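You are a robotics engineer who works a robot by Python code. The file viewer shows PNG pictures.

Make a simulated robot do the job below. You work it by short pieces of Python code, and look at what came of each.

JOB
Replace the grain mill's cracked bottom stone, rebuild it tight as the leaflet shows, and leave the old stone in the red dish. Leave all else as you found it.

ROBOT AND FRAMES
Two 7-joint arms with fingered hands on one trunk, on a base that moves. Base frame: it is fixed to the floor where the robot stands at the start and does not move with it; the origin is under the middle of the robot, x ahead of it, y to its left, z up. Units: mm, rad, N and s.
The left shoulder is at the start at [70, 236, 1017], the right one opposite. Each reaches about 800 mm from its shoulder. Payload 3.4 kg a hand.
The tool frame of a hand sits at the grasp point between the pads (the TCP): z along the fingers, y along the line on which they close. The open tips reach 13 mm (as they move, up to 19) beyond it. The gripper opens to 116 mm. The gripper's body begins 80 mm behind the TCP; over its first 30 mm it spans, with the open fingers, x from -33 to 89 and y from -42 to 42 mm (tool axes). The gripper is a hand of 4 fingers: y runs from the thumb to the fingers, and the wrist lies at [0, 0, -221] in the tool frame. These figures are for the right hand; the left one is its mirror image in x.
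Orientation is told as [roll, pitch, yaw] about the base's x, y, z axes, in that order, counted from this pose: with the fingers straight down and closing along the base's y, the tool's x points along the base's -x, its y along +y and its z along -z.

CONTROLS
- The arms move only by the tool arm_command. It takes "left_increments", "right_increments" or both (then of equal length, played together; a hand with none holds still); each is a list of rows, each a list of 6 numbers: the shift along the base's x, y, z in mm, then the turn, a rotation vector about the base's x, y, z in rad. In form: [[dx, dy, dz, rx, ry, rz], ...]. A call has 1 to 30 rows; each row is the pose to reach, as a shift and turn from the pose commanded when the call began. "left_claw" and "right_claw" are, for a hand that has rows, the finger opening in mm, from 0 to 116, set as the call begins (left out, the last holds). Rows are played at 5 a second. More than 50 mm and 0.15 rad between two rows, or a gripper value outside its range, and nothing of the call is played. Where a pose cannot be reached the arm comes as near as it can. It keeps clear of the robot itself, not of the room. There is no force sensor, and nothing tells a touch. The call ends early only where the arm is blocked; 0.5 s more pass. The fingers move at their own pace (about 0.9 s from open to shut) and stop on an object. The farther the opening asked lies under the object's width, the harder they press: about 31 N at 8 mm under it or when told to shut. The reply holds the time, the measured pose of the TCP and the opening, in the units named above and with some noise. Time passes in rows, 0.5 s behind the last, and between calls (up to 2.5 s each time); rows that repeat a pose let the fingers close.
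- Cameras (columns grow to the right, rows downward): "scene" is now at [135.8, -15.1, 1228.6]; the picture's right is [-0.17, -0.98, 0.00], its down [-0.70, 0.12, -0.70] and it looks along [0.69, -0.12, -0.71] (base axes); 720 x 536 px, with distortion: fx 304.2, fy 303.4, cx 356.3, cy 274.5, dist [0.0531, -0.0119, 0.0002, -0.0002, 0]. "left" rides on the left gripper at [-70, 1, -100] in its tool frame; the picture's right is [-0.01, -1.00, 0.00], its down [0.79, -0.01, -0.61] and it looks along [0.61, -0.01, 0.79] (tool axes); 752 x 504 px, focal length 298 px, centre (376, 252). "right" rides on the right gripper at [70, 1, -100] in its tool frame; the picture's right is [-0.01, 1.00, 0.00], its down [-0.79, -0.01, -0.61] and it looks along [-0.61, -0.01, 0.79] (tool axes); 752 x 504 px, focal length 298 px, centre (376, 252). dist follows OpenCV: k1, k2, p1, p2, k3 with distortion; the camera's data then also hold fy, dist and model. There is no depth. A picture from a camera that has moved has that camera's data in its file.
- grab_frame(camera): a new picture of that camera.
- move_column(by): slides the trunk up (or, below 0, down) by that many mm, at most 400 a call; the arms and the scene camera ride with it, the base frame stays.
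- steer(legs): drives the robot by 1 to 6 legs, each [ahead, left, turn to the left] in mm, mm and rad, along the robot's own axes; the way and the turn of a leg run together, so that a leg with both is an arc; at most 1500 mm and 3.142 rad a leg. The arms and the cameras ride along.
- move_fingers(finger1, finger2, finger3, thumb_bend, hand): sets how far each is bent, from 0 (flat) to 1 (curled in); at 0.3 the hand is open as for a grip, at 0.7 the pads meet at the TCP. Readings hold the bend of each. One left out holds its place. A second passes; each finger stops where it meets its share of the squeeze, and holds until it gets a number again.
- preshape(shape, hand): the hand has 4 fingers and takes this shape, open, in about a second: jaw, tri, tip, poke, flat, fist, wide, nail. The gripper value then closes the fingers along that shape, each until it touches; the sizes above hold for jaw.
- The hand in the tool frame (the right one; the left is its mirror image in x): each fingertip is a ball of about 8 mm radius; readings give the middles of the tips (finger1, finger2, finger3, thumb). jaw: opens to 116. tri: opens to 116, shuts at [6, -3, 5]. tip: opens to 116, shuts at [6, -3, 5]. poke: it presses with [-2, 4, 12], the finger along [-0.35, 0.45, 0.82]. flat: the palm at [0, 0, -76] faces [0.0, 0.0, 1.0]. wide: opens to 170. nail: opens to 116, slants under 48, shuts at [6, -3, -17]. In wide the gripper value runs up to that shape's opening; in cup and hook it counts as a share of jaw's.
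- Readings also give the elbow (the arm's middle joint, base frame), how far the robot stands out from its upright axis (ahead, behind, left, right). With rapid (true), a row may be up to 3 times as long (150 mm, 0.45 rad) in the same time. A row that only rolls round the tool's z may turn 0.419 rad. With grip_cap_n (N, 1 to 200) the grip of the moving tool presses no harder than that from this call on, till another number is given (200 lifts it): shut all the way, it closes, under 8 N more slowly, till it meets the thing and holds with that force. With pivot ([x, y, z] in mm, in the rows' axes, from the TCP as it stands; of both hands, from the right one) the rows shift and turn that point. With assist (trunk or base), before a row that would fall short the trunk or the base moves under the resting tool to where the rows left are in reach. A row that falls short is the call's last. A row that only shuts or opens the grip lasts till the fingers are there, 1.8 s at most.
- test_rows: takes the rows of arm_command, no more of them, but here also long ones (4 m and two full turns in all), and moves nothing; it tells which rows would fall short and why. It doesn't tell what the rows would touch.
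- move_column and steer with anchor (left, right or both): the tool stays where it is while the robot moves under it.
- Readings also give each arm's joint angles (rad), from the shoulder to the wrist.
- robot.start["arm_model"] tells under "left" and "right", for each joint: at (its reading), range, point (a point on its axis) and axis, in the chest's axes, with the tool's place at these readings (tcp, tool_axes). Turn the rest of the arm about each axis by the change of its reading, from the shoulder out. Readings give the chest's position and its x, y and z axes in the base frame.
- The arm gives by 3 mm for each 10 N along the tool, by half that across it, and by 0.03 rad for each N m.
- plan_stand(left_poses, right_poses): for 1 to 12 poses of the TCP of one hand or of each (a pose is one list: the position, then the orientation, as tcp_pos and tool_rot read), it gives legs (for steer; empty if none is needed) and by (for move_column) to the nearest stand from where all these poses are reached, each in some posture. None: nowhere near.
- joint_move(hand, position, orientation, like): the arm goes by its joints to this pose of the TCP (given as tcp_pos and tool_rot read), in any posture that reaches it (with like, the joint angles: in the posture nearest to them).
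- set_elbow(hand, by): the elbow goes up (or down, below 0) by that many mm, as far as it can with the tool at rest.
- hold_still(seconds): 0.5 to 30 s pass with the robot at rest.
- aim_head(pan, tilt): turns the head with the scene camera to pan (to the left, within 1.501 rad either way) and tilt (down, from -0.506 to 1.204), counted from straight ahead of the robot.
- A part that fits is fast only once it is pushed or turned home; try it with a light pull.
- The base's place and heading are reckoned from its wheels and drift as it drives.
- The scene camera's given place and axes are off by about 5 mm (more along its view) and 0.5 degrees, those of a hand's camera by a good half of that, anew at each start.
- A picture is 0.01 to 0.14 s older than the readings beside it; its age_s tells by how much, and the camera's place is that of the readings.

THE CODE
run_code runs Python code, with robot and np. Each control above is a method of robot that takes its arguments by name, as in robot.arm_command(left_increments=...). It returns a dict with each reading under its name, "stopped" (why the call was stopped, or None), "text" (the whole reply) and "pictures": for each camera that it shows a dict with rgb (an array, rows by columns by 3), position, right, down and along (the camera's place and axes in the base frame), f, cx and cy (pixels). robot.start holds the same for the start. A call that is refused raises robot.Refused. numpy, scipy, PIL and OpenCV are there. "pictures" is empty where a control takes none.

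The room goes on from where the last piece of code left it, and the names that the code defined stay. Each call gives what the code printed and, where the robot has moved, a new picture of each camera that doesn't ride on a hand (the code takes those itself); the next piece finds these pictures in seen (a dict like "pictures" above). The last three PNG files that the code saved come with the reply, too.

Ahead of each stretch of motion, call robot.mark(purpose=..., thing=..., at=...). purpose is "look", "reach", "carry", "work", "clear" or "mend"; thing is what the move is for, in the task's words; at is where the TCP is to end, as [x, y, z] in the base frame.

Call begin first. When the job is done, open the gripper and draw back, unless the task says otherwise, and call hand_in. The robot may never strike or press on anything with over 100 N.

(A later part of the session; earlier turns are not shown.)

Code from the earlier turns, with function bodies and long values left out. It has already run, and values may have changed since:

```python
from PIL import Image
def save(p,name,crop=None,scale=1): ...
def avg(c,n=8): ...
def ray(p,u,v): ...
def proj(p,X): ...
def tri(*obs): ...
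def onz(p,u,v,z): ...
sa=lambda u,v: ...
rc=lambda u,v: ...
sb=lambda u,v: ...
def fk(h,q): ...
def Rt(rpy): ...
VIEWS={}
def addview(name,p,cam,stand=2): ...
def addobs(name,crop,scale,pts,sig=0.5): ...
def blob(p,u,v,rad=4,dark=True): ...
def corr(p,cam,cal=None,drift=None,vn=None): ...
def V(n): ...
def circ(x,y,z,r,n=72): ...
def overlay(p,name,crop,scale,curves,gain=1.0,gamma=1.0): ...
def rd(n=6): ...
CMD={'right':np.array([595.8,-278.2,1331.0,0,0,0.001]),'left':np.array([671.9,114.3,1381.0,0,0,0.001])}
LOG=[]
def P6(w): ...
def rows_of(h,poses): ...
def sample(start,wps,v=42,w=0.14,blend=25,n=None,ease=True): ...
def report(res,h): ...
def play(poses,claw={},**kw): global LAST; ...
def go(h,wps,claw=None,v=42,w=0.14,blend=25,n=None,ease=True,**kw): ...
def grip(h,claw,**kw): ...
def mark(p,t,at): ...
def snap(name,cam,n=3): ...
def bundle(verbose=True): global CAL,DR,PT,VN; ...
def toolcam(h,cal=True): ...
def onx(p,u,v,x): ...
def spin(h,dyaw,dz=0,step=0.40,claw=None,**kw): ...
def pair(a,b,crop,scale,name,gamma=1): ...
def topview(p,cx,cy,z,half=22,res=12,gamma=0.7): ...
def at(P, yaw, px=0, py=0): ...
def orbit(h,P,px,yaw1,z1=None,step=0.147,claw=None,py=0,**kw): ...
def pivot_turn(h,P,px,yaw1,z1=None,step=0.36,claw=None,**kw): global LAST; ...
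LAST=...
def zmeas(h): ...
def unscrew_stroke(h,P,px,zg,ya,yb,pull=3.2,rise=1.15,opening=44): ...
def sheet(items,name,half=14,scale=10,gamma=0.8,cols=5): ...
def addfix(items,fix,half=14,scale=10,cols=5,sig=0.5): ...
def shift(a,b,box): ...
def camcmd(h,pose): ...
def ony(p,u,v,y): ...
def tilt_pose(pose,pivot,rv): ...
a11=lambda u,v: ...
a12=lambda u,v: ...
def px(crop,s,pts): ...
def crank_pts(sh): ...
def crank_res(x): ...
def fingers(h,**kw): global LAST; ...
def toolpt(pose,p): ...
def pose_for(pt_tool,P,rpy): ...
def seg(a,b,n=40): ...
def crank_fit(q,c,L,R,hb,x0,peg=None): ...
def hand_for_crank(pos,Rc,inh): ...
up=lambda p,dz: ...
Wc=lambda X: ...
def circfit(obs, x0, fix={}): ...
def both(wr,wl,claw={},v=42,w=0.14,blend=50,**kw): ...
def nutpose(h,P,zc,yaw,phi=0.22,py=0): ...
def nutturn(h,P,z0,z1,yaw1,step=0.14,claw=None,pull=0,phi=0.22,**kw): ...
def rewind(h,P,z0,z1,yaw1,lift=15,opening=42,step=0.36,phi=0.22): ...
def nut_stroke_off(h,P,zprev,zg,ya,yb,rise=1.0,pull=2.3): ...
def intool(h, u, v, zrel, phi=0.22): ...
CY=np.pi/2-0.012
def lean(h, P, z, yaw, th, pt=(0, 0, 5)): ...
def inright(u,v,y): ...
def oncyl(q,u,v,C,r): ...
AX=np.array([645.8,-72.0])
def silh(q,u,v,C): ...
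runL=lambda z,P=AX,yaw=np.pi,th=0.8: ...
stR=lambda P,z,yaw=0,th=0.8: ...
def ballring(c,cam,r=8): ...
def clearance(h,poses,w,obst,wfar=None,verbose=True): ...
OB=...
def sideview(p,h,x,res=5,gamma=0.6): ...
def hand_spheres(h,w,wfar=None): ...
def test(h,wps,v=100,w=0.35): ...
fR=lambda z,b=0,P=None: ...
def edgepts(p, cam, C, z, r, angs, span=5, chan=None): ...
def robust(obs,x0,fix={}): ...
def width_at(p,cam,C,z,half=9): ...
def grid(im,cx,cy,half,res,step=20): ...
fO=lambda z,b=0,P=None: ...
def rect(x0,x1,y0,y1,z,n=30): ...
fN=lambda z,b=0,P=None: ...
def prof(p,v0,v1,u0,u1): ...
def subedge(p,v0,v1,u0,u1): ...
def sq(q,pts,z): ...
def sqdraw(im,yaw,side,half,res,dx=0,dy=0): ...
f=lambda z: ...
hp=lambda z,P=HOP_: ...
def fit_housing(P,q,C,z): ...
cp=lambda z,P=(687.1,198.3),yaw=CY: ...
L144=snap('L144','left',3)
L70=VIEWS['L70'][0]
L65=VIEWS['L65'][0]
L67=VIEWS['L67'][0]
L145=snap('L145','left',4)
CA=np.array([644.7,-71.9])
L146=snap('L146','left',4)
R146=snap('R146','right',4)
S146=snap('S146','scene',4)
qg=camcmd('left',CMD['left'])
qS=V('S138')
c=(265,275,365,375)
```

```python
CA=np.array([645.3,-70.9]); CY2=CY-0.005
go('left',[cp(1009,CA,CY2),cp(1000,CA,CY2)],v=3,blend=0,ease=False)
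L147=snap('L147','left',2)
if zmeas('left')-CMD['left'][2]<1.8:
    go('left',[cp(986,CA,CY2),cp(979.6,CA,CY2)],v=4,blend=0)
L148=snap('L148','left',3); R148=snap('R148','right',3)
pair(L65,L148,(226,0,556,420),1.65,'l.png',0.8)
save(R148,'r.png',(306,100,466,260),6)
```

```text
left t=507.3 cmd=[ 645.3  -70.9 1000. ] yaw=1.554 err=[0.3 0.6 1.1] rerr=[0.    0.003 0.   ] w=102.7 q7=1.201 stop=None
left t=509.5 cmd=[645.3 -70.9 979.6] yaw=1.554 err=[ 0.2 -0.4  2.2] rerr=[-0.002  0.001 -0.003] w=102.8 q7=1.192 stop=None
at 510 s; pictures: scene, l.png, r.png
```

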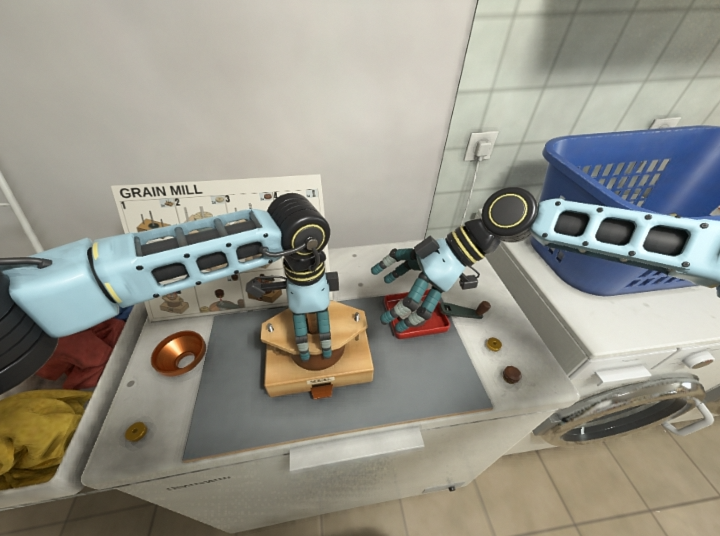

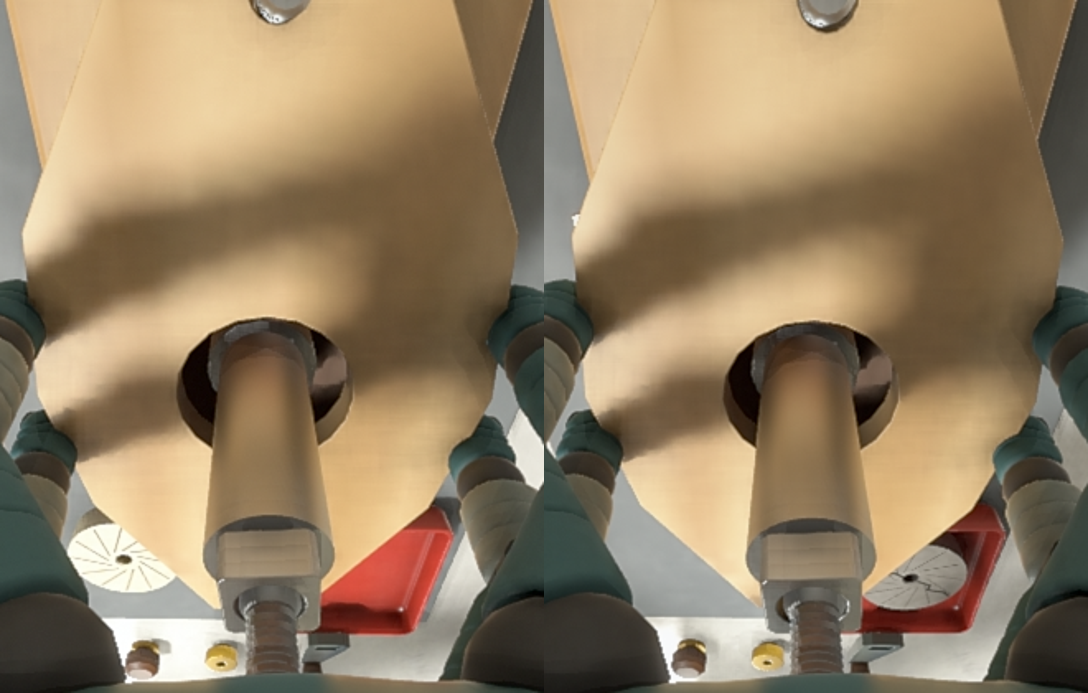

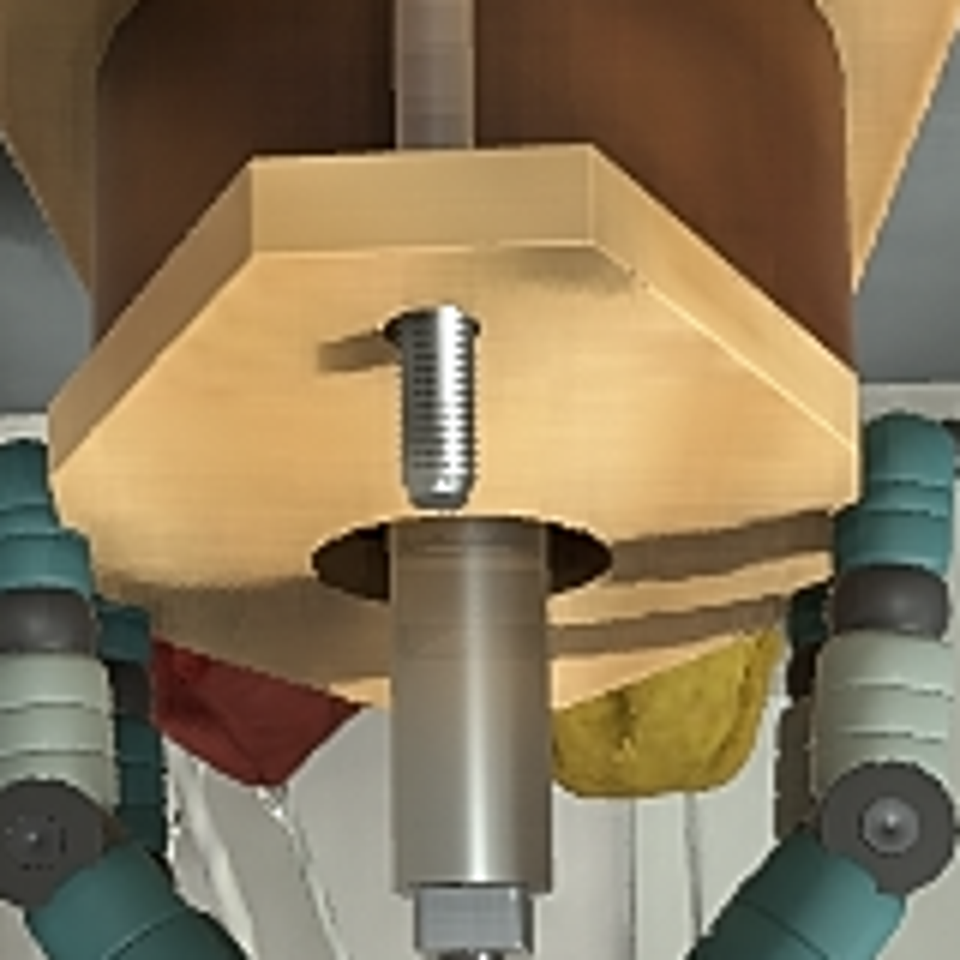

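```python
for i,(c,r) in enumerate(LOG):
    if 160<r['clock']<335:
        prev=LOG[i-1][0]
        for h in ('right','left'):
            if not np.allclose(prev[h],c[h]) or abs(LOG[i-1][1][h+'_gripper_width']-r[h+'_gripper_width'])>1:
                s=1 if h=='right' else -1
                P=toolpt(c[h],[-19*s,0,4.5]); t=np.array(r[h+'_fingertips'])
                print(i,r['clock'],h[0],P.round(1),round(c[h][5],2),'ez',round(r[h+'_tcp_pos'][2]-c[h][2],1),'ryaw',round((r[h+'_tool_rot'][2]-c[h][5]+np.pi)%(2*np.pi)-np.pi,3),'w',r[h+'_gripper_width'],t[:,1],'q7',r[h+'_joint angles'][6])
print(robot.start['arm_model']['right'])
```

```text
49 160.8 l [671.  200.  890.9] 0.0 ez 1.6 ryaw 0.003 w 103.5 [ 59.6  60.4 -60.4 -60.3] q7 -0.941
50 162.9 r [ 645.  -150.2  991. ] -3.3 ez 0.4 ryaw -0.006 w 44.0 [ 29.7  29.8 -29.9 -29.9] q7 2.875
50 162.9 l [ 658.3  209.1 1005.5] -0.5 ez -0.4 ryaw -0.001 w 103.6 [ 59.6  60.4 -60.4 -60.6] q7 -1.408
51 168.0 r [ 645.  -150.2  991. ] -3.3 ez -0.0 ryaw -0.006 w 7.6 [  6.   19.3 -17.3  -3.3] q7 2.876
52 171.6 r [ 645.  -150.2  991.2] -1.99 ez 0.7 ryaw 0.002 w 7.6 [  6.   19.3 -17.3  -3.3] q7 1.522
53 181.0 r [ 645.  -150.2  994.5] 2.35 ez -2.2 ryaw 0.005 w 7.6 [  6.   19.3 -17.3  -3.3] q7 -2.676
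54 182.9 r [ 645.  -150.2  992.3] 2.35 ez -0.3 ryaw 0.005 w 42.4 [ 29.   30.1 -30.7 -27.9] q7 -2.681
55 186.9 r [ 645.  -150.2  991. ] -3.3 ez 1.3 ryaw -0.001 w 42.9 [ 28.5  29.  -28.6 -28.7] q7 2.978
56 192.0 r [ 645.  -150.2  991. ] -3.3 ez 0.8 ryaw 0.001 w 7.3 [  3.3  17.9 -17.7  -6.6] q7 2.976
57 198.9 r [ 645.  -150.2  994.3] 2.55 ez -0.7 ryaw -0.001 w 7.3 [  3.3  17.9 -17.7  -6.6] q7 -2.852
58 202.5 r [ 645.  -150.2  992.8] 2.55 ez 0.3 ryaw -0.001 w 41.0 [ 27.9  30.2 -29.5 -28. ] q7 -2.855
59 206.6 r [ 645.  -150.2  991. ] -3.3 ez 0.3 ryaw -0.005 w 41.4 [ 28.6  29.7 -29.3 -28.5] q7 2.985
60 211.8 r [ 645.  -150.2  991. ] -3.3 ez 0.2 ryaw -0.003 w 7.3 [  6.1  18.9 -18.4  -4.4] q7 2.983
61 219.0 r [ 645.  -150.2  994.6] 2.55 ez -1.3 ryaw -0.003 w 6.6 [  6.1  18.2 -17.1  -4.4] q7 -2.85
62 224.5 r [ 645.  -150.2  993.8] 2.55 ez -0.1 ryaw 0.001 w 41.8 [ 27.4  29.  -29.6 -28.3] q7 -2.854
63 227.6 r [ 645.  -150.2  994. ] -1.5 ez 0.7 ryaw -0.003 w 41.8 [ 28.9  29.  -29.2 -28.3] q7 1.025
64 232.8 r [ 645.  -150.2  994. ] -1.5 ez 0.3 ryaw -0.002 w 7.7 [  5.8  17.9 -20.4  -3.5] q7 1.023
65 238.1 r [ 645.  -150.2  997. ] 1.4 ez -0.0 ryaw 0.009 w 7.6 [  5.8  17.9 -19.7  -3.5] q7 -1.812
66 240.2 r [ 645.  -150.2 1018. ] 1.4 ez 0.3 ryaw 0.003 w 7.6 [  5.8  17.9 -19.7  -3.5] q7 -1.805
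67 244.9 r [ 615. -452.  866.] 0.2 ez 0.8 ryaw 0.0 w 7.6 [  5.8  17.9 -19.7  -3.5] q7 -1.326
67 244.9 l [ 647.6    5.5 1030. ] -2.0 ez 0.6 ryaw -0.001 w 43.6 [ 30.   29.4 -29.8 -30.5] q7 -2.566
68 250.2 r [ 615.  -452.   855.5] 0.2 ez 3.6 ryaw -0.002 w 7.6 [  5.8  17.9 -19.7  -3.5] q7 -1.328
69 251.8 r [ 615. -452.  858.] 0.2 ez 1.1 ryaw -0.003 w 7.6 [  5.8  17.9 -19.7  -3.5] q7 -1.326
70 253.6 r [ 615. -452.  858.] 0.2 ez 1.5 ryaw -0.002 w 49.3 [ 31.3  34.9 -36.2 -30.5] q7 -1.326
71 255.5 r [ 600. -430.  960.] 0.1 ez 0.5 ryaw -0.001 w 46.0 [ 31.3  30.6 -30.8 -30.5] q7 -1.094
71 255.5 l [647.2   5.7 991. ] -2.15 ez -0.2 ryaw 0.002 w 43.6 [ 30.   29.4 -29.8 -30.5] q7 -2.73
72 258.3 l [647.2   5.7 991. ] -2.15 ez -0.7 ryaw 0.002 w 4.5 [  8.6  19.2 -18.7  -1.1] q7 -2.728
73 264.9 l [647.    5.2 991.7] 1.97 ez 0.8 ryaw -0.0 w 4.5 [  8.6  17.9 -18.7  -1.1] q7 1.461
74 268.0 l [647.    5.2 992. ] 3.75 ez 0.4 ryaw -0.003 w 4.5 [  8.6  17.9 -18.7  -1.1] q7 2.974
75 269.3 l [647.    5.2 992. ] 3.75 ez 0.8 ryaw -0.005 w 41.9 [ 28.6  29.6 -29.  -29.5] q7 2.972
76 273.4 l [647.    5.2 991. ] -2.25 ez 1.1 ryaw -0.0 w 41.8 [ 29.8  28.4 -29.  -29.5] q7 -2.829
77 278.6 l [647.    5.2 991. ] -2.25 ez 0.8 ryaw 0.001 w 8.5 [  4.   17.7 -19.2  -5.1] q7 -2.826
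78 285.2 l [647.    5.2 991.7] 2.1 ez 0.6 ryaw 0.001 w 8.5 [  4.   17.7 -17.8  -5.5] q7 1.583
79 288.0 l [647.    5.2 992. ] 3.7 ez 0.5 ryaw 0.002 w 8.5 [  4.   17.7 -19.5  -5.5] q7 2.957
80 289.3 l [647.    5.2 992. ] 3.7 ez 0.5 ryaw 0.002 w 43.6 [ 29.3  29.7 -30.2 -28.9] q7 2.955
81 293.4 l [647.    5.2 991.5] -2.25 ez 0.5 ryaw -0.002 w 43.2 [ 29.3  28.6 -28.8 -28.9] q7 -2.833
82 298.6 l [647.    5.2 991.5] -2.25 ez -0.6 ryaw 0.004 w 6.6 [  6.2  19.8 -18.4  -2.7] q7 -2.827
83 305.2 l [647.    5.2 992.2] 2.1 ez 0.2 ryaw 0.004 w 6.8 [  6.2  19.8 -18.4  -2.7] q7 1.6
84 308.1 l [647.    5.2 992.5] 3.7 ez -0.8 ryaw 0.004 w 6.2 [  6.2  18.2 -18.4  -2.7] q7 2.991
85 310.2 l [647.    5.2 992.2] 3.7 ez -1.0 ryaw 0.005 w 42.4 [ 27.6  29.7 -29.3 -29.3] q7 2.99
86 313.4 l [647.    5.2 993.6] -0.5 ez -0.3 ryaw 0.003 w 42.3 [ 29.5  29.7 -29.3 -29.6] q7 -0.829
87 318.5 l [647.    5.2 993.6] -0.5 ez -1.4 ryaw 0.001 w 8.6 [  5.   18.7 -20.5  -4. ] q7 -0.829
88 323.7 l [647.    5.2 996.6] 2.3 ez 1.1 ryaw 0.004 w 8.5 [  5.   18.7 -18.6  -4. ] q7 1.765
89 325.7 l [ 647.     5.2 1018. ] 2.3 ez -1.3 ryaw 0.001 w 8.5 [  5.   18.7 -18.6  -4. ] q7 1.756
90 329.6 l [562.  250.  857.5] 1.9 ez 2.9 ryaw 0.002 w 8.6 [  5.   18.7 -18.6  -4. ] q7 1.216
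91 334.1 l [562.  250.  859.5] 1.9 ez 0.7 ryaw 0.001 w 45.8 [ 31.5  31.2 -32.2 -31. ] q7 1.222
92 334.9 l [562. 250. 885.] 1.9 ez 1.1 ryaw 0.002 w 45.8 [ 31.5  31.2 -32.2 -31. ] q7 1.204
{'at': [2.37714, 0.69098, -1.70711, 1.44827, 2.1656, -2.01079, -0.72047], 'range': [[-1.15192, 2.96706], [-0.40143, 2.56563], [-2.56563, 2.56563], [0.03491, 2.51327], [-2.86234, 2.86234], [-2.00713, 2.00713], [-3.00197, 3.00197]], 'point': [[67.2, -168.8, 0.3], [67.2, -235.7, 0.4], [110.8, -288.0, 46.1], [228.0, -388.1, 163.4], [299.0, -342.8, 219.6], [421.8, -202.5, 308.0], [422.1, -202.5, 253.0]], 'axis': [[0.0, -1.0, 0.0004], [0.7237, -0.0002, -0.6902], [0.5319, -0.637, 0.5579], [-0.6572, 0.105, 0.7464], [0.5951, 0.68, 0.4283], [0.7514, -0.6598, 0.0037], [0.0045, -0.0004, -1.0]], 'slides': [False, False, False, False, False, False, False], 'tcp': [422.9, -202.6, 86.5], 'tool_axes': [[-1.0, 0.0001, -0.0045], [0.0001, 1.0, -0.0004], [0.0045, -0.0004, -1.0]]}
at 510 s; pictures: none, as the robot has not moved
```

```python
S149=snap('S149','scene',5); qS=V('S149')
overlay(qS,'s.png',(430,285,540,395),9,[circ(615,-452,865,14.5),circ(545,-450,875,15.5),circ(690,-452,905,10)],gamma=0.8)
overlay(qS,'s2.png',(115,320,225,450),7,[circ(562,250,866,14.5),circ(688.5,198.4,899,46.6)],gamma=0.8)
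OB.update(housing=(*AX,54,972),sleeve=(*AX,12,1040),cover=(590,701,-168,24,981),hopper=(688.5,198.4,47,899),nutR=(615,-452,14.5,865),nutL=(562,250,14.5,866))
for k in ('newst',): OB.pop(k,None)
for yaw in (0.2,0.72,1.25):
    b=clearance('right',[nutpose('right',(615,-452),858.5,yaw)],46,OB,verbose=False); print(yaw,{k:v[0] for k,v in b.items() if v[0]<25})
for yaw in (1.9,2.42,2.95):
    b=clearance('left',[nutpose('left',(562,250),860,yaw)],46,OB,verbose=False); print(yaw,{k:v[0] for k,v in b.items() if v[0]<25})
```

```text
0.2 {'mat': 24.9, 'knob': 10.5, 'nutR': 8.5}
0.72 {'crank': 15.9, 'peg': 23.3, 'knob': -3.5, 'nutR': 8.5}
1.25 {'crank': 5.6, 'peg': 4.4, 'knob': 9.4, 'nutR': 8.5}
1.9 {'nutL': 8.5}
2.42 {'nutL': 8.5}
2.95 {'nutL': 8.5}
at 510 s; pictures: s.png, s2.png
```

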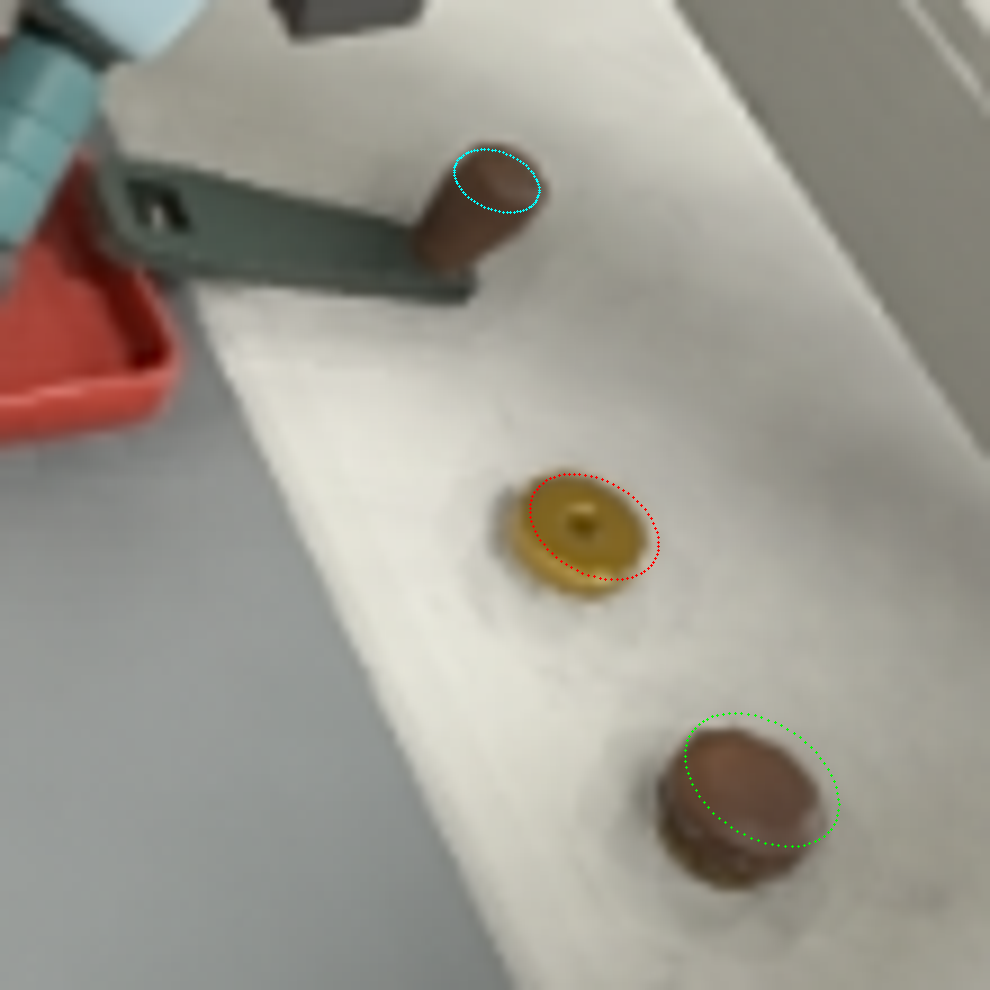

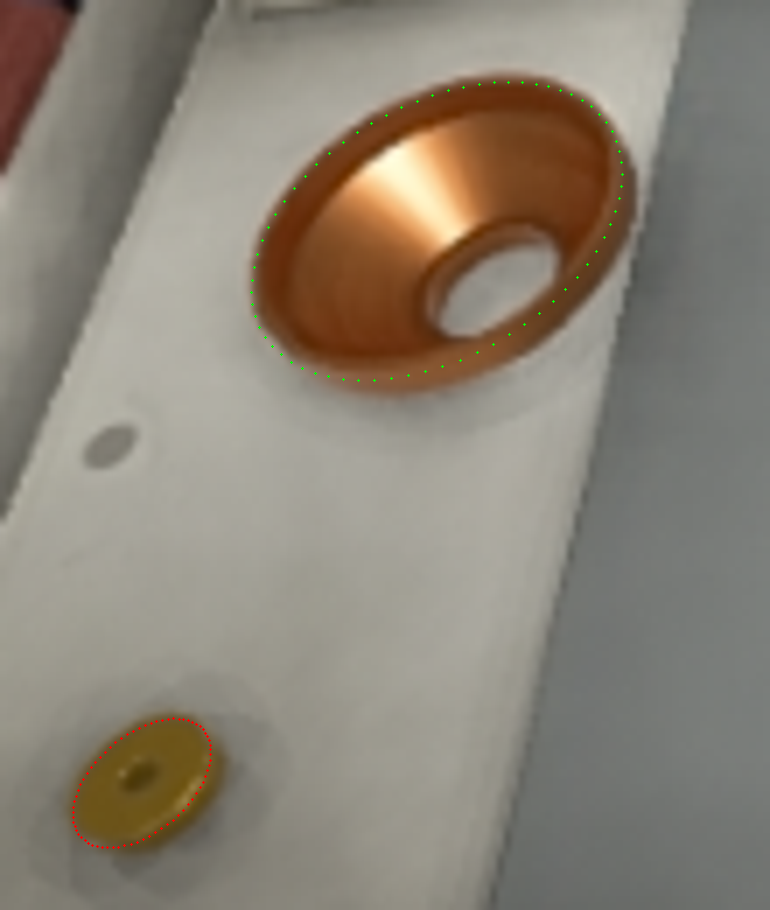

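```python
mark('clear','cover',cp(1008,CA,CY2))
play({'left':[cp(980.6,CA,CY2)]*2},{'left':116})
print(LAST['left_fingertips'])
L150=snap('L150','left',3)
go('left',[cp(1012,CA+[0,4],CY2)],v=20,ease=False)
PR=np.array([615.,-451.]); PL=np.array([562.,250.]); YR0=0.2; YL0=2.95
wl=[cp(1030,(640,40),1.8),nutpose('left',PL,960,YL0-0.1),nutpose('left',PL,886,YL0)]
wr=[P6(lean('right',(625,-330),1010,0.9,0.3)),nutpose('right',PR,950,YR0),nutpose('right',PR,885,YR0)]
for h,w_ in (('left',wl),('right',wr)):
    b=clearance(h,sample(CMD[h],w_,v=8,w=0.04,blend=45),46,OB,verbose=False); print(h,{k:v for k,v in b.items() if v[0]<20})
mark('reach','brass nuts',nutpose('right',PR,858.5,YR0))
both(wr,wl,claw={'right':44,'left':44},blend=45)
R151=snap('R151','right',4); L151=snap('L151','left',4); S151=snap('S151','scene',4)
qr=camcmd('right',CMD['right']); ql=camcmd('left',CMD['left'])
Image.fromarray(np.hstack([topview(dict(qr,rgb=R151['rgb']),*PR,864,22,12,0.9),topview(dict(ql,rgb=L151['rgb']),*PL,865,22,12,0.9)])).save('r.png')
save(S151,'s.png',(250,275,390,405),6)
```

```text
left t=510.5 cmd=[645.3 -70.9 980.6] yaw=1.554 err=[0.6 0.2 0.5] rerr=[ 0.001  0.001 -0.001] w=115.9 q7=1.197 stop=None
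[[-18.6, 65.9, 4.5], [18.4, 66.3, 5.5], [19.3, -66.6, 5.7], [-18.9, -67.0, 5.5]]
left t=511.5 cmd=[ 645.3  -66.9 1012. ] yaw=1.554 err=[ 0.7 -2.3  1.6] rerr=[-0.001  0.001 -0.001] w=115.6 q7=1.197 stop=None
left {'spindle': (18.3, 1, [19.0, -31.0, 5.0]), 'studL': (19.5, 6, [-19.0, -31.0, 5.0]), 'sleeve': (10.3, 1, [19.0, -31.0, 5.0]), 'cover': (18.6, 0, [-19.0, 31.0, 5.0]), 'nutL': (17.6, 53, [19.0, 31.0, 5.0])}
right {'knob': (18.1, 49, [19.0, 31.0, 5.0]), 'nutR': (16.9, 49, [-19.0, -31.0, 5.0])}
right t=515.1 cmd=[ 597.8 -454.5  893.5] yaw=0.200 err=[-0.3 -1.  -0.7] rerr=[ 0.    -0.001 -0.005] w=43.5 q7=-1.316 stop=None
left t=515.1 cmd=[544.8 253.3 894.5] yaw=2.950 err=[ 0.7 -0.4  0.8] rerr=[-0.001  0.001 -0.001] w=43.9 q7=2.061 stop=None
at 515 s; pictures: scene, r.png, s.png
```

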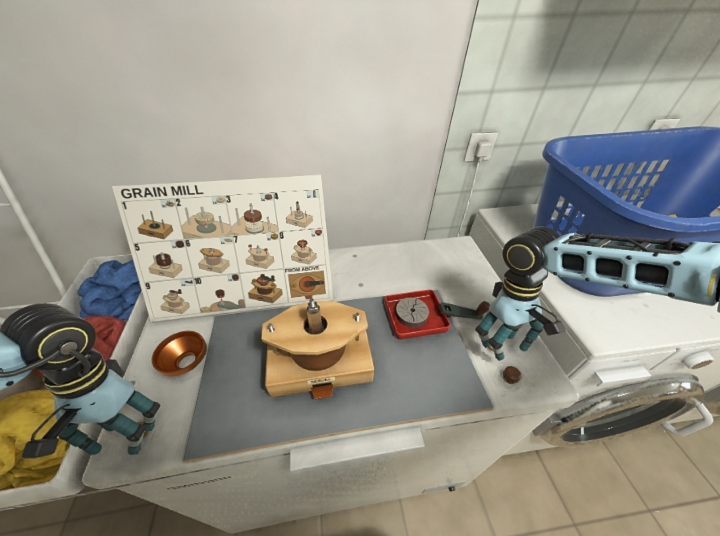

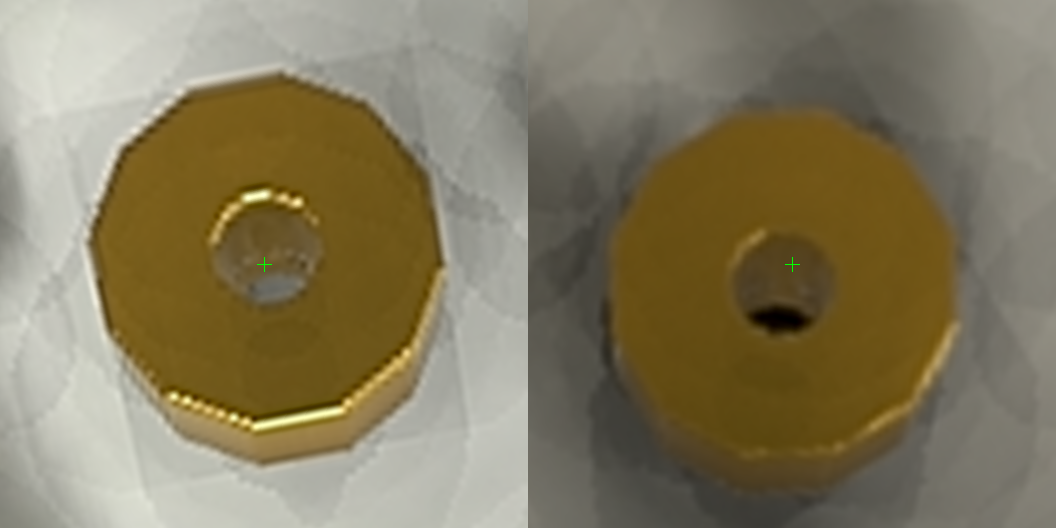

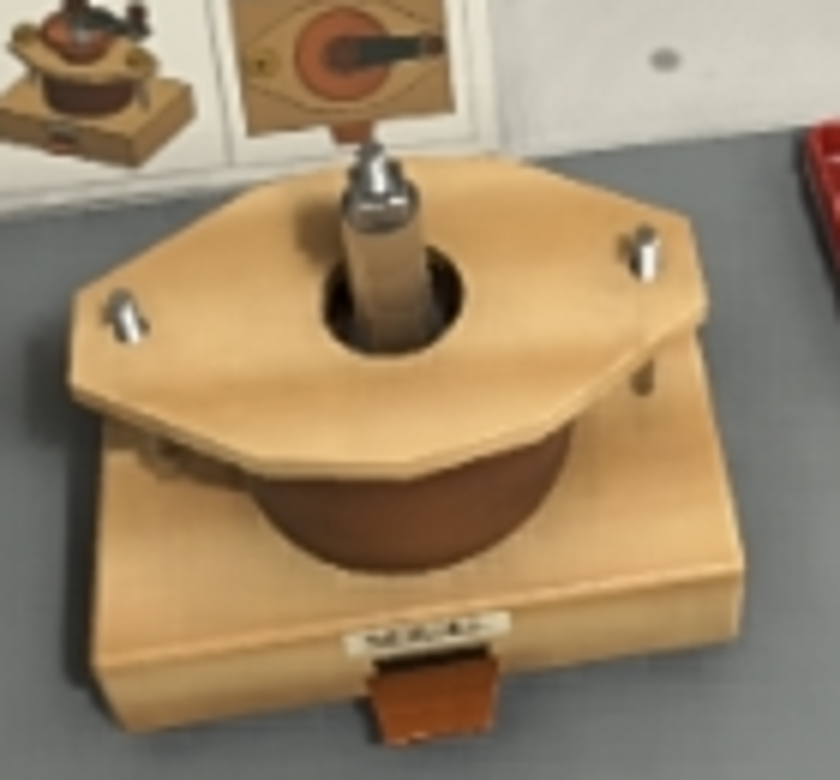

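```python
def tv2px(q,cx,cy,z,half,res,pts): return proj(q,[[cx+half-(r+.5)/res,cy+half-(c_+.5)/res,z] for c_,r in pts])
uR=tv2px(qr,*PR,864,22,12,[(266,250)])[0]; uL=tv2px(ql,*PL,865,22,12,[(257,281)])[0]
sR=px((430,285,540,395),9,[(582,522)])[0]; sL=px((115,320,225,450),7,[(139,776)])[0]
print(tri((V('R151'),*uR),(V('S149'),*sR)),tri((V('L151'),*uL),(V('S149'),*sL)))
print(tri((V('R151'),*uR),(V('R80'),346.5,208.5)),tri((V('L151'),*uL),(V('L143'),135,66)))
for z in (860,862,864): print(z,onz(qr,*uR,z),onz(ql,*uL,z))
# in-hand views of the nuts when they were taken off
ims=[np.clip(255*(VIEWS[n][0]['rgb']/255)**0.8,0,255).astype(np.uint8)[170:330,286:486] for n in ('R45','R46','R50','R51','R52','R53','R54','L61','L62','L63')]
Image.fromarray(np.vstack([np.hstack(ims[:5]),np.hstack(ims[5:])])).save('r.png')
for n in ('R45','R46','R50','R51','R52','R53','R54','L61','L62','L63'): print(n,V(n)['position'].round())
```

```text
(array([ 618.1, -451.3,  862.5]), [0.2, 0.2]) (array([562.4, 251.1, 866. ]), [1.2, 1.2])
(array([ 620.3, -450.8,  857.3]), [0.4, 0.4]) (array([562. , 251.6, 863.9]), [0.6, 0.6])
860 [ 617.9 -450.9  860. ] [562.7 250.3 860. ]
862 [ 617. -451.  862.] [561.9 250.4 862. ]
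864 [ 616.1 -451.2  864. ] [561.  250.5 864. ]
R45 [ 709. -159. 1111.]
R46 [ 709. -160. 1111.]
R50 [ 641.  -88. 1113.]
R51 [ 636. -212. 1139.]
R52 [ 554. -466.  986.]
R53 [ 554. -464.  979.]
R54 [ 555. -464.  980.]
L61 [536. 311. 981.]
L62 [536. 309. 982.]
L63 [ 643.   -2. 1175.]
at 515 s; pictures: r.png
```

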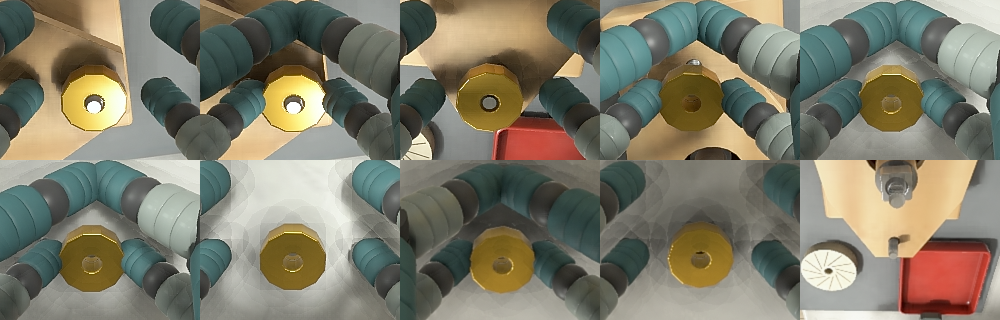

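```python
PR=np.array([616.9,-451.0]); PL=np.array([561.3,250.5])
gr=nutpose('right',PR,859,YR0); gl=nutpose('left',PL,860.3,YL0)
both([gr],[gl],v=10)
R152=snap('R152','right',3); L152=snap('L152','left',3)
play({'right':[gr]*9,'left':[gl]*9},{'right':0,'left':0})
print(LAST['right_fingertips'],LAST['left_fingertips'])
R153=snap('R153','right',3); L153=snap('L153','left',3)
ims=[np.clip(255*(P['rgb']/255)**0.8,0,255).astype(np.uint8)[190:330,306:466] for P in (R152,R153,L152,L153)]
save(np.vstack([np.hstack(ims[:2]),np.hstack(ims[2:])]),'r.png',None,3.3)
```

```text
right t=516.7 cmd=[ 599.7 -454.5  867.5] yaw=0.200 err=[0.3 1.4 0.3] rerr=[ 0.    -0.002 -0.005] w=43.8 q7=-1.328 stop=None
left t=516.7 cmd=[544.1 253.8 868.8] yaw=2.950 err=[0.2 0.5 0.4] rerr=[-0.001  0.001 -0.001] w=43.9 q7=2.054 stop=None
right t=523.4 cmd=[ 599.7 -454.5  867.5] yaw=0.200 err=[ 0.2  1.2 -0.1] rerr=[ 0.    -0.002 -0.005] w=10.6 q7=-1.326 stop=None
left t=523.4 cmd=[544.1 253.8 868.8] yaw=2.950 err=[0.3 0.3 0.3] rerr=[-0.001  0.001 -0.001] w=7.6 q7=2.054 stop=None
[[18.2, 7.8, 2.3], [-18.8, 18.2, 4.0], [-18.3, -19.4, 4.3], [19.1, -1.9, 1.3]] [[-19.4, 4.7, 3.7], [19.2, 19.7, 4.3], [19.2, -17.0, 4.2], [-18.9, -4.9, 3.6]]
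at 525 s; pictures: scene, r.png
```

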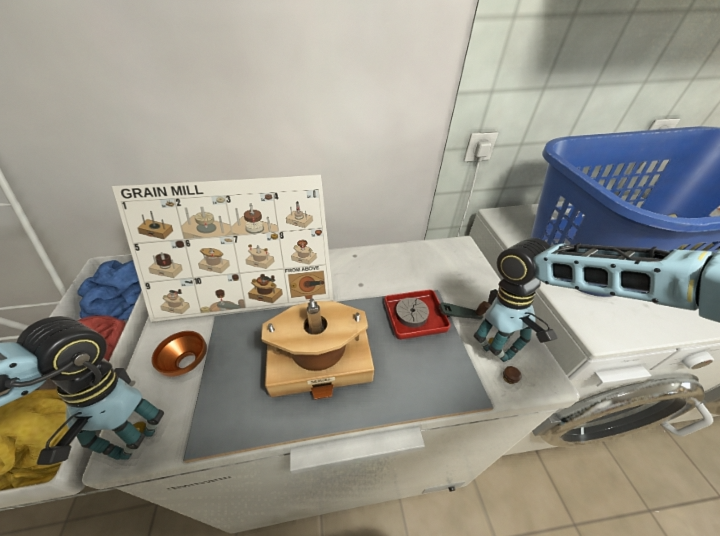

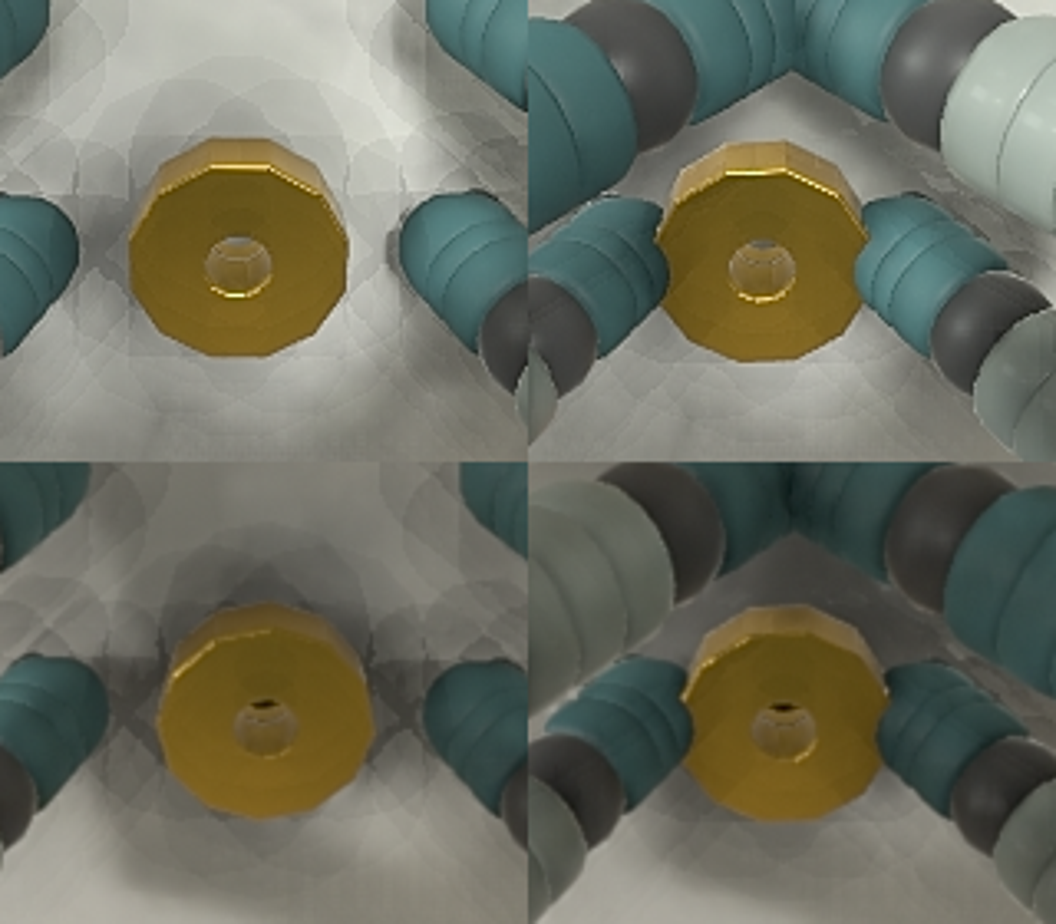

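```python
oR=intool('right',376.4,271.6,3.0); oL=intool('left',382.8,271.6,3.2); print(oR,oL)
NR=np.array([645.0,-150.2]); NL=np.array([647.0,5.2])
def npose(h,P,z,yaw,o):
    c,s=np.cos(yaw),np.sin(yaw); return nutpose(h,np.array(P)-[c*o[0]-s*o[1],s*o[0]+c*o[1]],z,yaw)
wr=[nutpose('right',PR,960,0.55),nutpose('right',(640,-215),1035,2.2),npose('right',NR,1030,2.55,oR),npose('right',NR,1013,2.55,oR)]
wl=[nutpose('left',PL,940,YL0+0.1),nutpose('left',(625,190),1010,3.5)]
b=clearance('right',sample(CMD['right'],wr,v=8,w=0.04,blend=40),0,OB,wfar=22,verbose=False); print({k:v for k,v in b.items() if v[0]<20})
mark('carry','right brass nut',nutpose('right',NR,993,2.55))
both(wr,wl,blend=40)
R154=snap('R154','right',4); S154=snap('S154','scene',4)
print(shift(R153,R154,(350,248,402,298)))
qr=camcmd('right',CMD['right'])
overlay(dict(qr,rgb=R154['rgb']),'r.png',(326,205,426,315),9,[circ(*NR,998,3.8),circ(*NR,981,5),circ(*NR,1016,4.3)],gamma=0.7)
save(S154,'s.png',(325,280,395,350),12)
```

```text
[ 0.1 -0.5  3. ] [-0.7  1.9  3.2]
{'studR': (12.8, 65, [-19.0, -19.0, 5.0]), 'knob': (9.9, 0, [19.0, 8.0, 5.0]), 'nutR': (-4.0, 0, [-19.0, -19.0, 5.0])}
right t=530.7 cmd=[ 659.4 -160.5 1021.5] yaw=2.550 err=[-1.1  0.3 -0.1] rerr=[ 0.002  0.002 -0.006] w=10.6 q7=-2.838 stop=None
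left t=530.7 cmd=[ 608.6  183.8 1018.5] yaw=3.500 err=[ 0.3 -0.1  0.2] rerr=[-0.002  0.007 -0.003] w=7.5 q7=2.66 stop=None
(array([-0.39,  0.4 ], dtype=float32), 0.527)
at 533 s; pictures: scene, r.png, s.png
```

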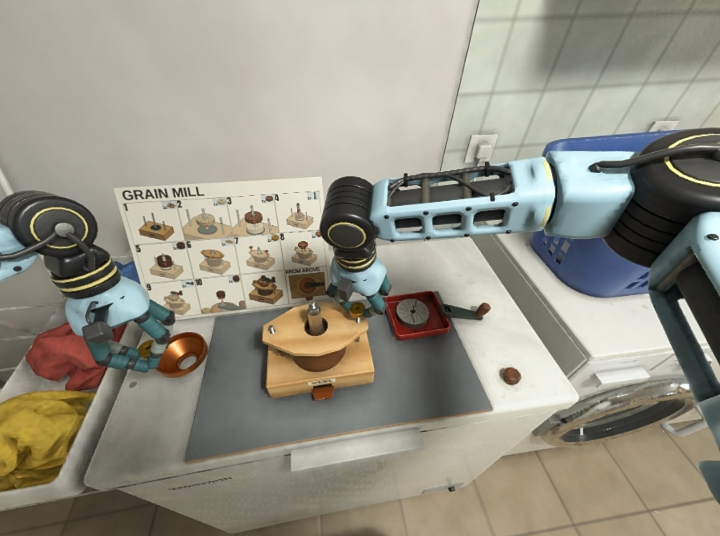

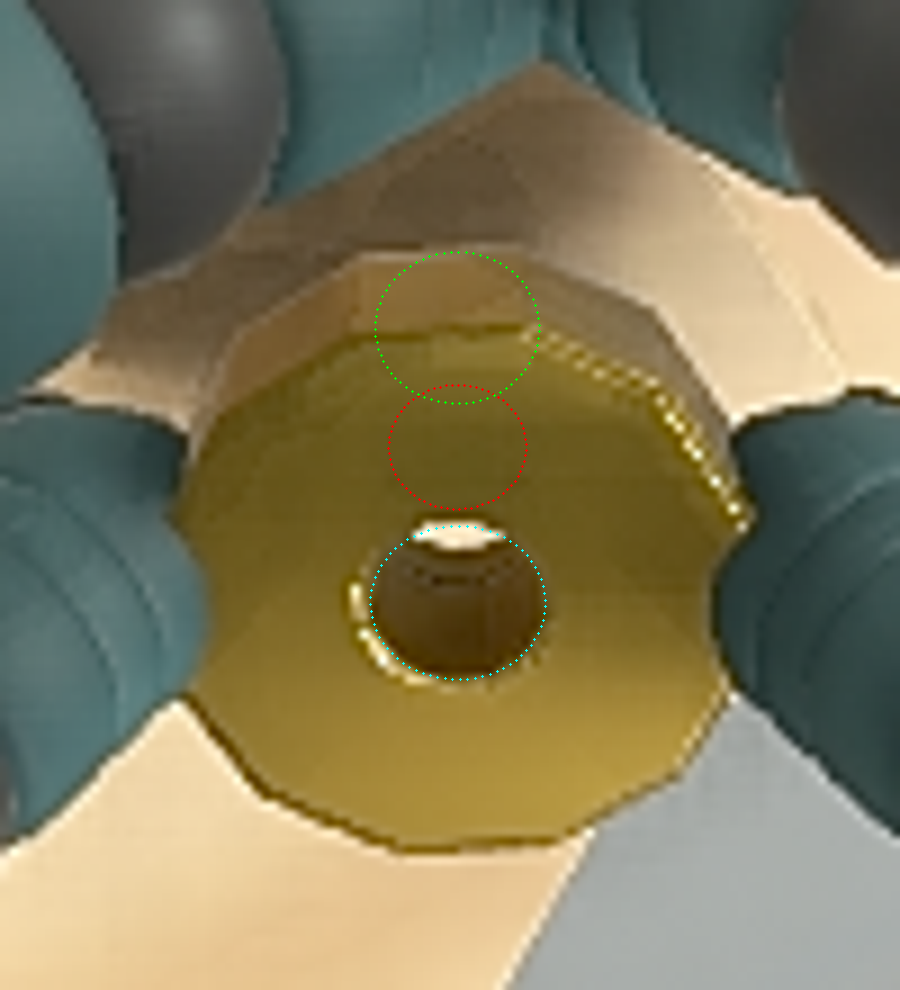

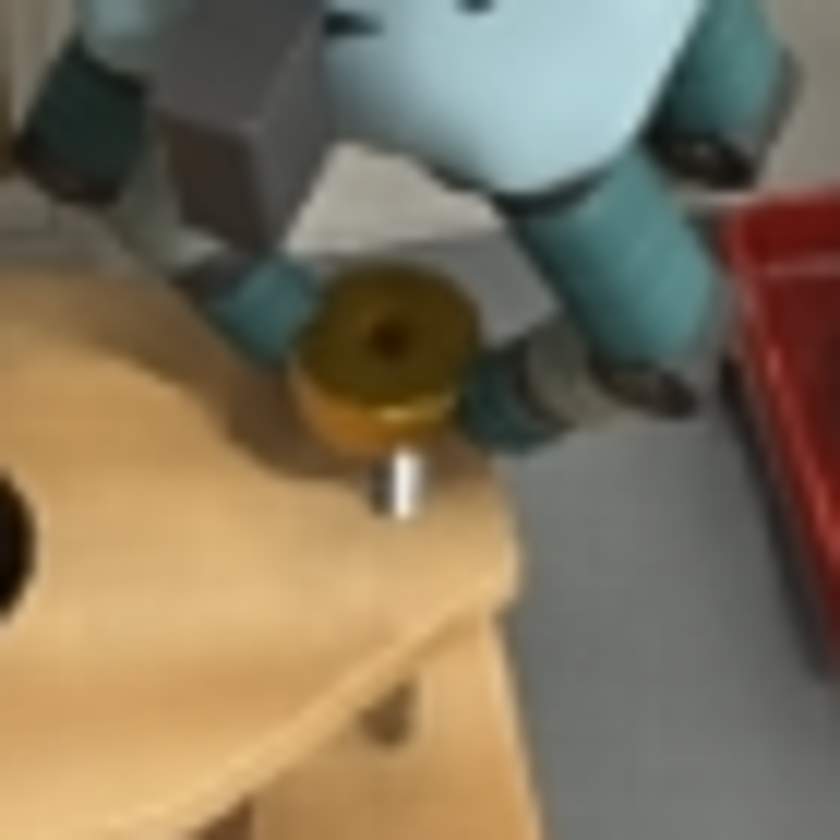

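```python
qS=V('S154'); c=(325,280,395,350)
print('nut hole',onz(qS,*px(c,12,[(388,339)])[0],1016),'stud at cover',onz(qS,*px(c,12,[(398,503)])[0],981),'foot',onz(qS,*px(c,12,[(388,722)])[0],914))
q1=V('S151'); c1=(250,275,390,405)
print('S151 stud top',onz(q1,*px(c1,6,[(646,233)])[0],998),'at cover',onz(q1,*px(c1,6,[(645,272)])[0],981))
a=topview(qS,645,-150,1016,30,9,0.7); b=topview(qS,645,-150,981,30,9,0.7); c_=topview(q1,645,-150,998,30,9,0.7)
d=topview(dict(qr,rgb=R154['rgb']),645,-150,981,30,9,0.9); e=topview(q1,645,-150,981,30,9,0.7); f_=topview(V('R148'),645,-150,981,30,9,0.9)
save(np.vstack([np.hstack([a,b,c_]),np.hstack([d,e,f_])]),'s.png',None,0.7)
save(R154,'r.png')
```

```text
nut hole [ 648.3 -149.8 1016. ] stud at cover [ 643.3 -150.8  981. ] foot [ 646.3 -150.5  914. ]
S151 stud top [ 645.4 -151.1  998. ] at cover [ 643.3 -150.6  981. ]
at 533 s; pictures: s.png, r.png
```

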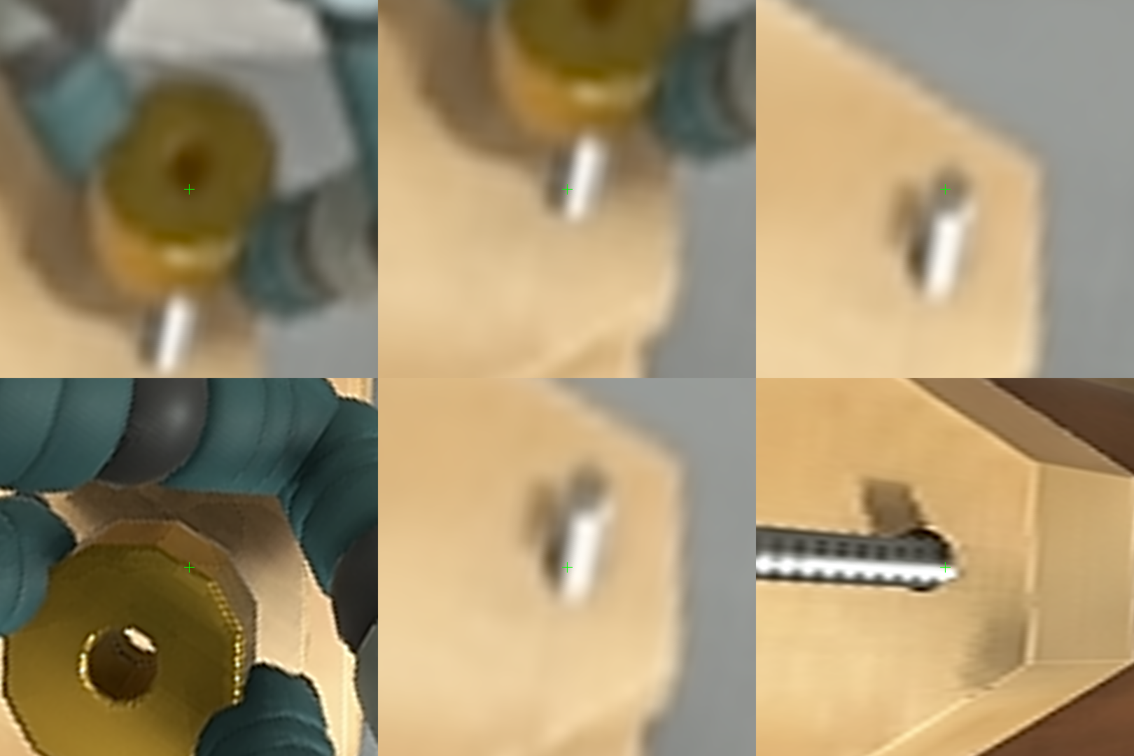

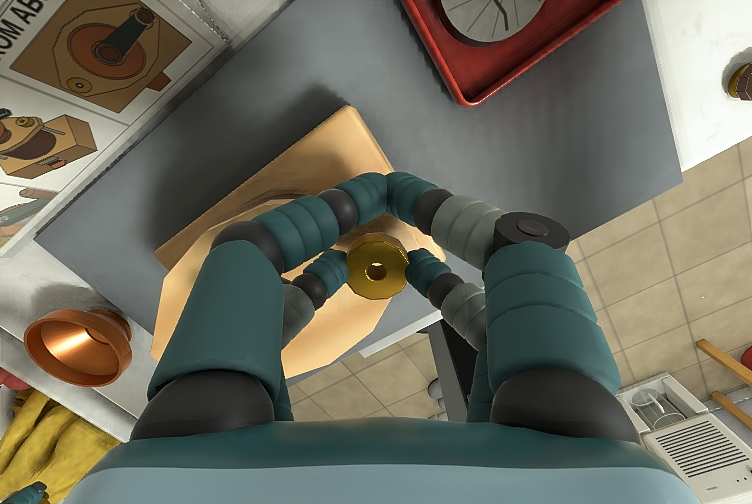

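```python
def cmd_of(n):
    p,h,_=VIEWS[n]; q=V(n); best=None
    for c,r in LOG:
        cq=camcmd(h,c[h]); d=np.linalg.norm(cq['position']-q['position'])+100*np.linalg.norm(cq['along']-q['along'])
        if best is None or d<best[0]: best=(d,c[h])
    return best[1]
ims=[]
for n in ('R45','R46','R47','R48','R49','R50'):
    p=cmd_of(n); print(n,toolpt(p,[-19,0,4.5]).round(1),p[5].round(2))
    ims.append(topview(dict(camcmd('right',p),rgb=VIEWS[n][0]['rgb']),*NR,998,18,10,0.8))
save(np.vstack([np.hstack(ims[:3]),np.hstack(ims[3:])]),'r.png')
```

```text
R45 [ 645.  -150.2  991. ] -3.3
R46 [ 645.  -150.2  991. ] -3.3
R47 [ 645.  -150.2  991.2] -1.99
R48 [ 645.  -150.2  992.3] 2.35
R49 [ 645.  -150.2  993.8] 2.55
R50 [ 645.  -150.2  994. ] -1.5
at 533 s; pictures: r.png
```

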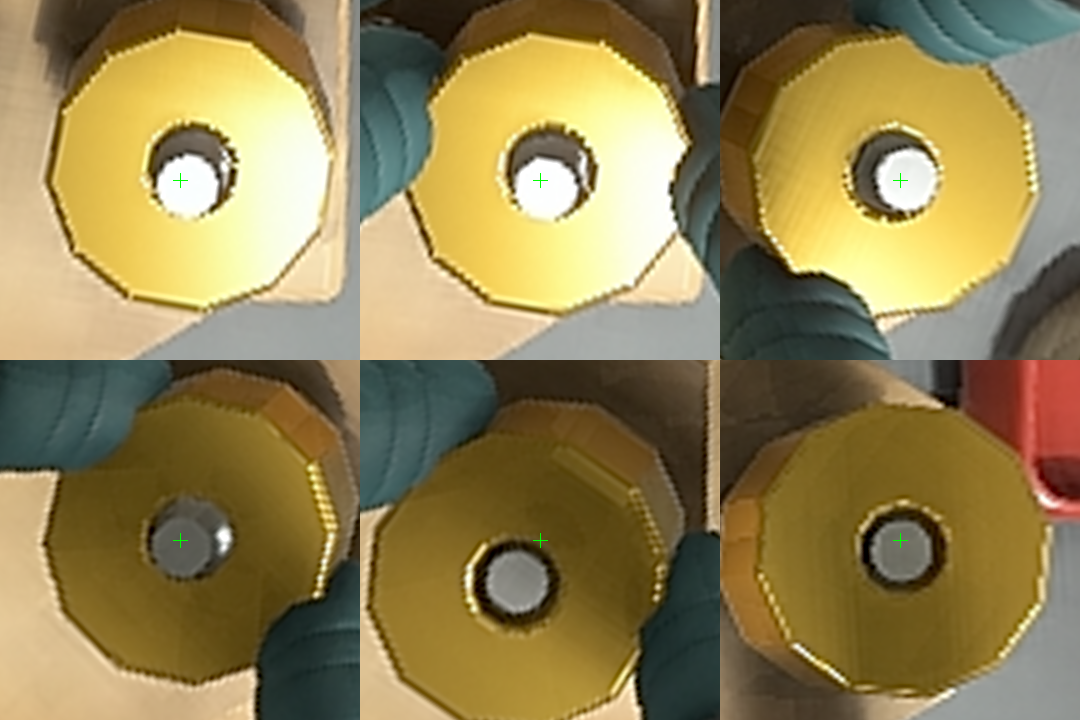

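```python
oR=intool('right',376.4,271.6,5.0); print(oR)
NR=np.array([644.4,-151.0])
go('right',[npose('right',NR,1010,2.55,oR),npose('right',NR,1002.5,2.55,oR)],v=2.5,blend=0,ease=False)
R155=snap('R155','right',3)
pair(R154,R155,(326,205,426,315),5,'r.png',0.7)
print(shift(R154,R155,(350,248,402,298)),LAST['right_fingertips'])
```

```text
[-1.  -0.5  5. ]
right t=536.7 cmd=[ 657.9 -160.7 1011. ] yaw=2.550 err=[ 0.8 -1.3  0.4] rerr=[0.001 0.004 0.003] w=10.6 q7=-2.838 stop=None
(array([-0.68, -0.66], dtype=float32), 0.888) [[18.2, 7.8, 2.3], [-18.8, 18.2, 4.0], [-18.3, -19.4, 4.3], [19.1, -1.9, 1.3]]
at 538 s; pictures: scene, r.png
```

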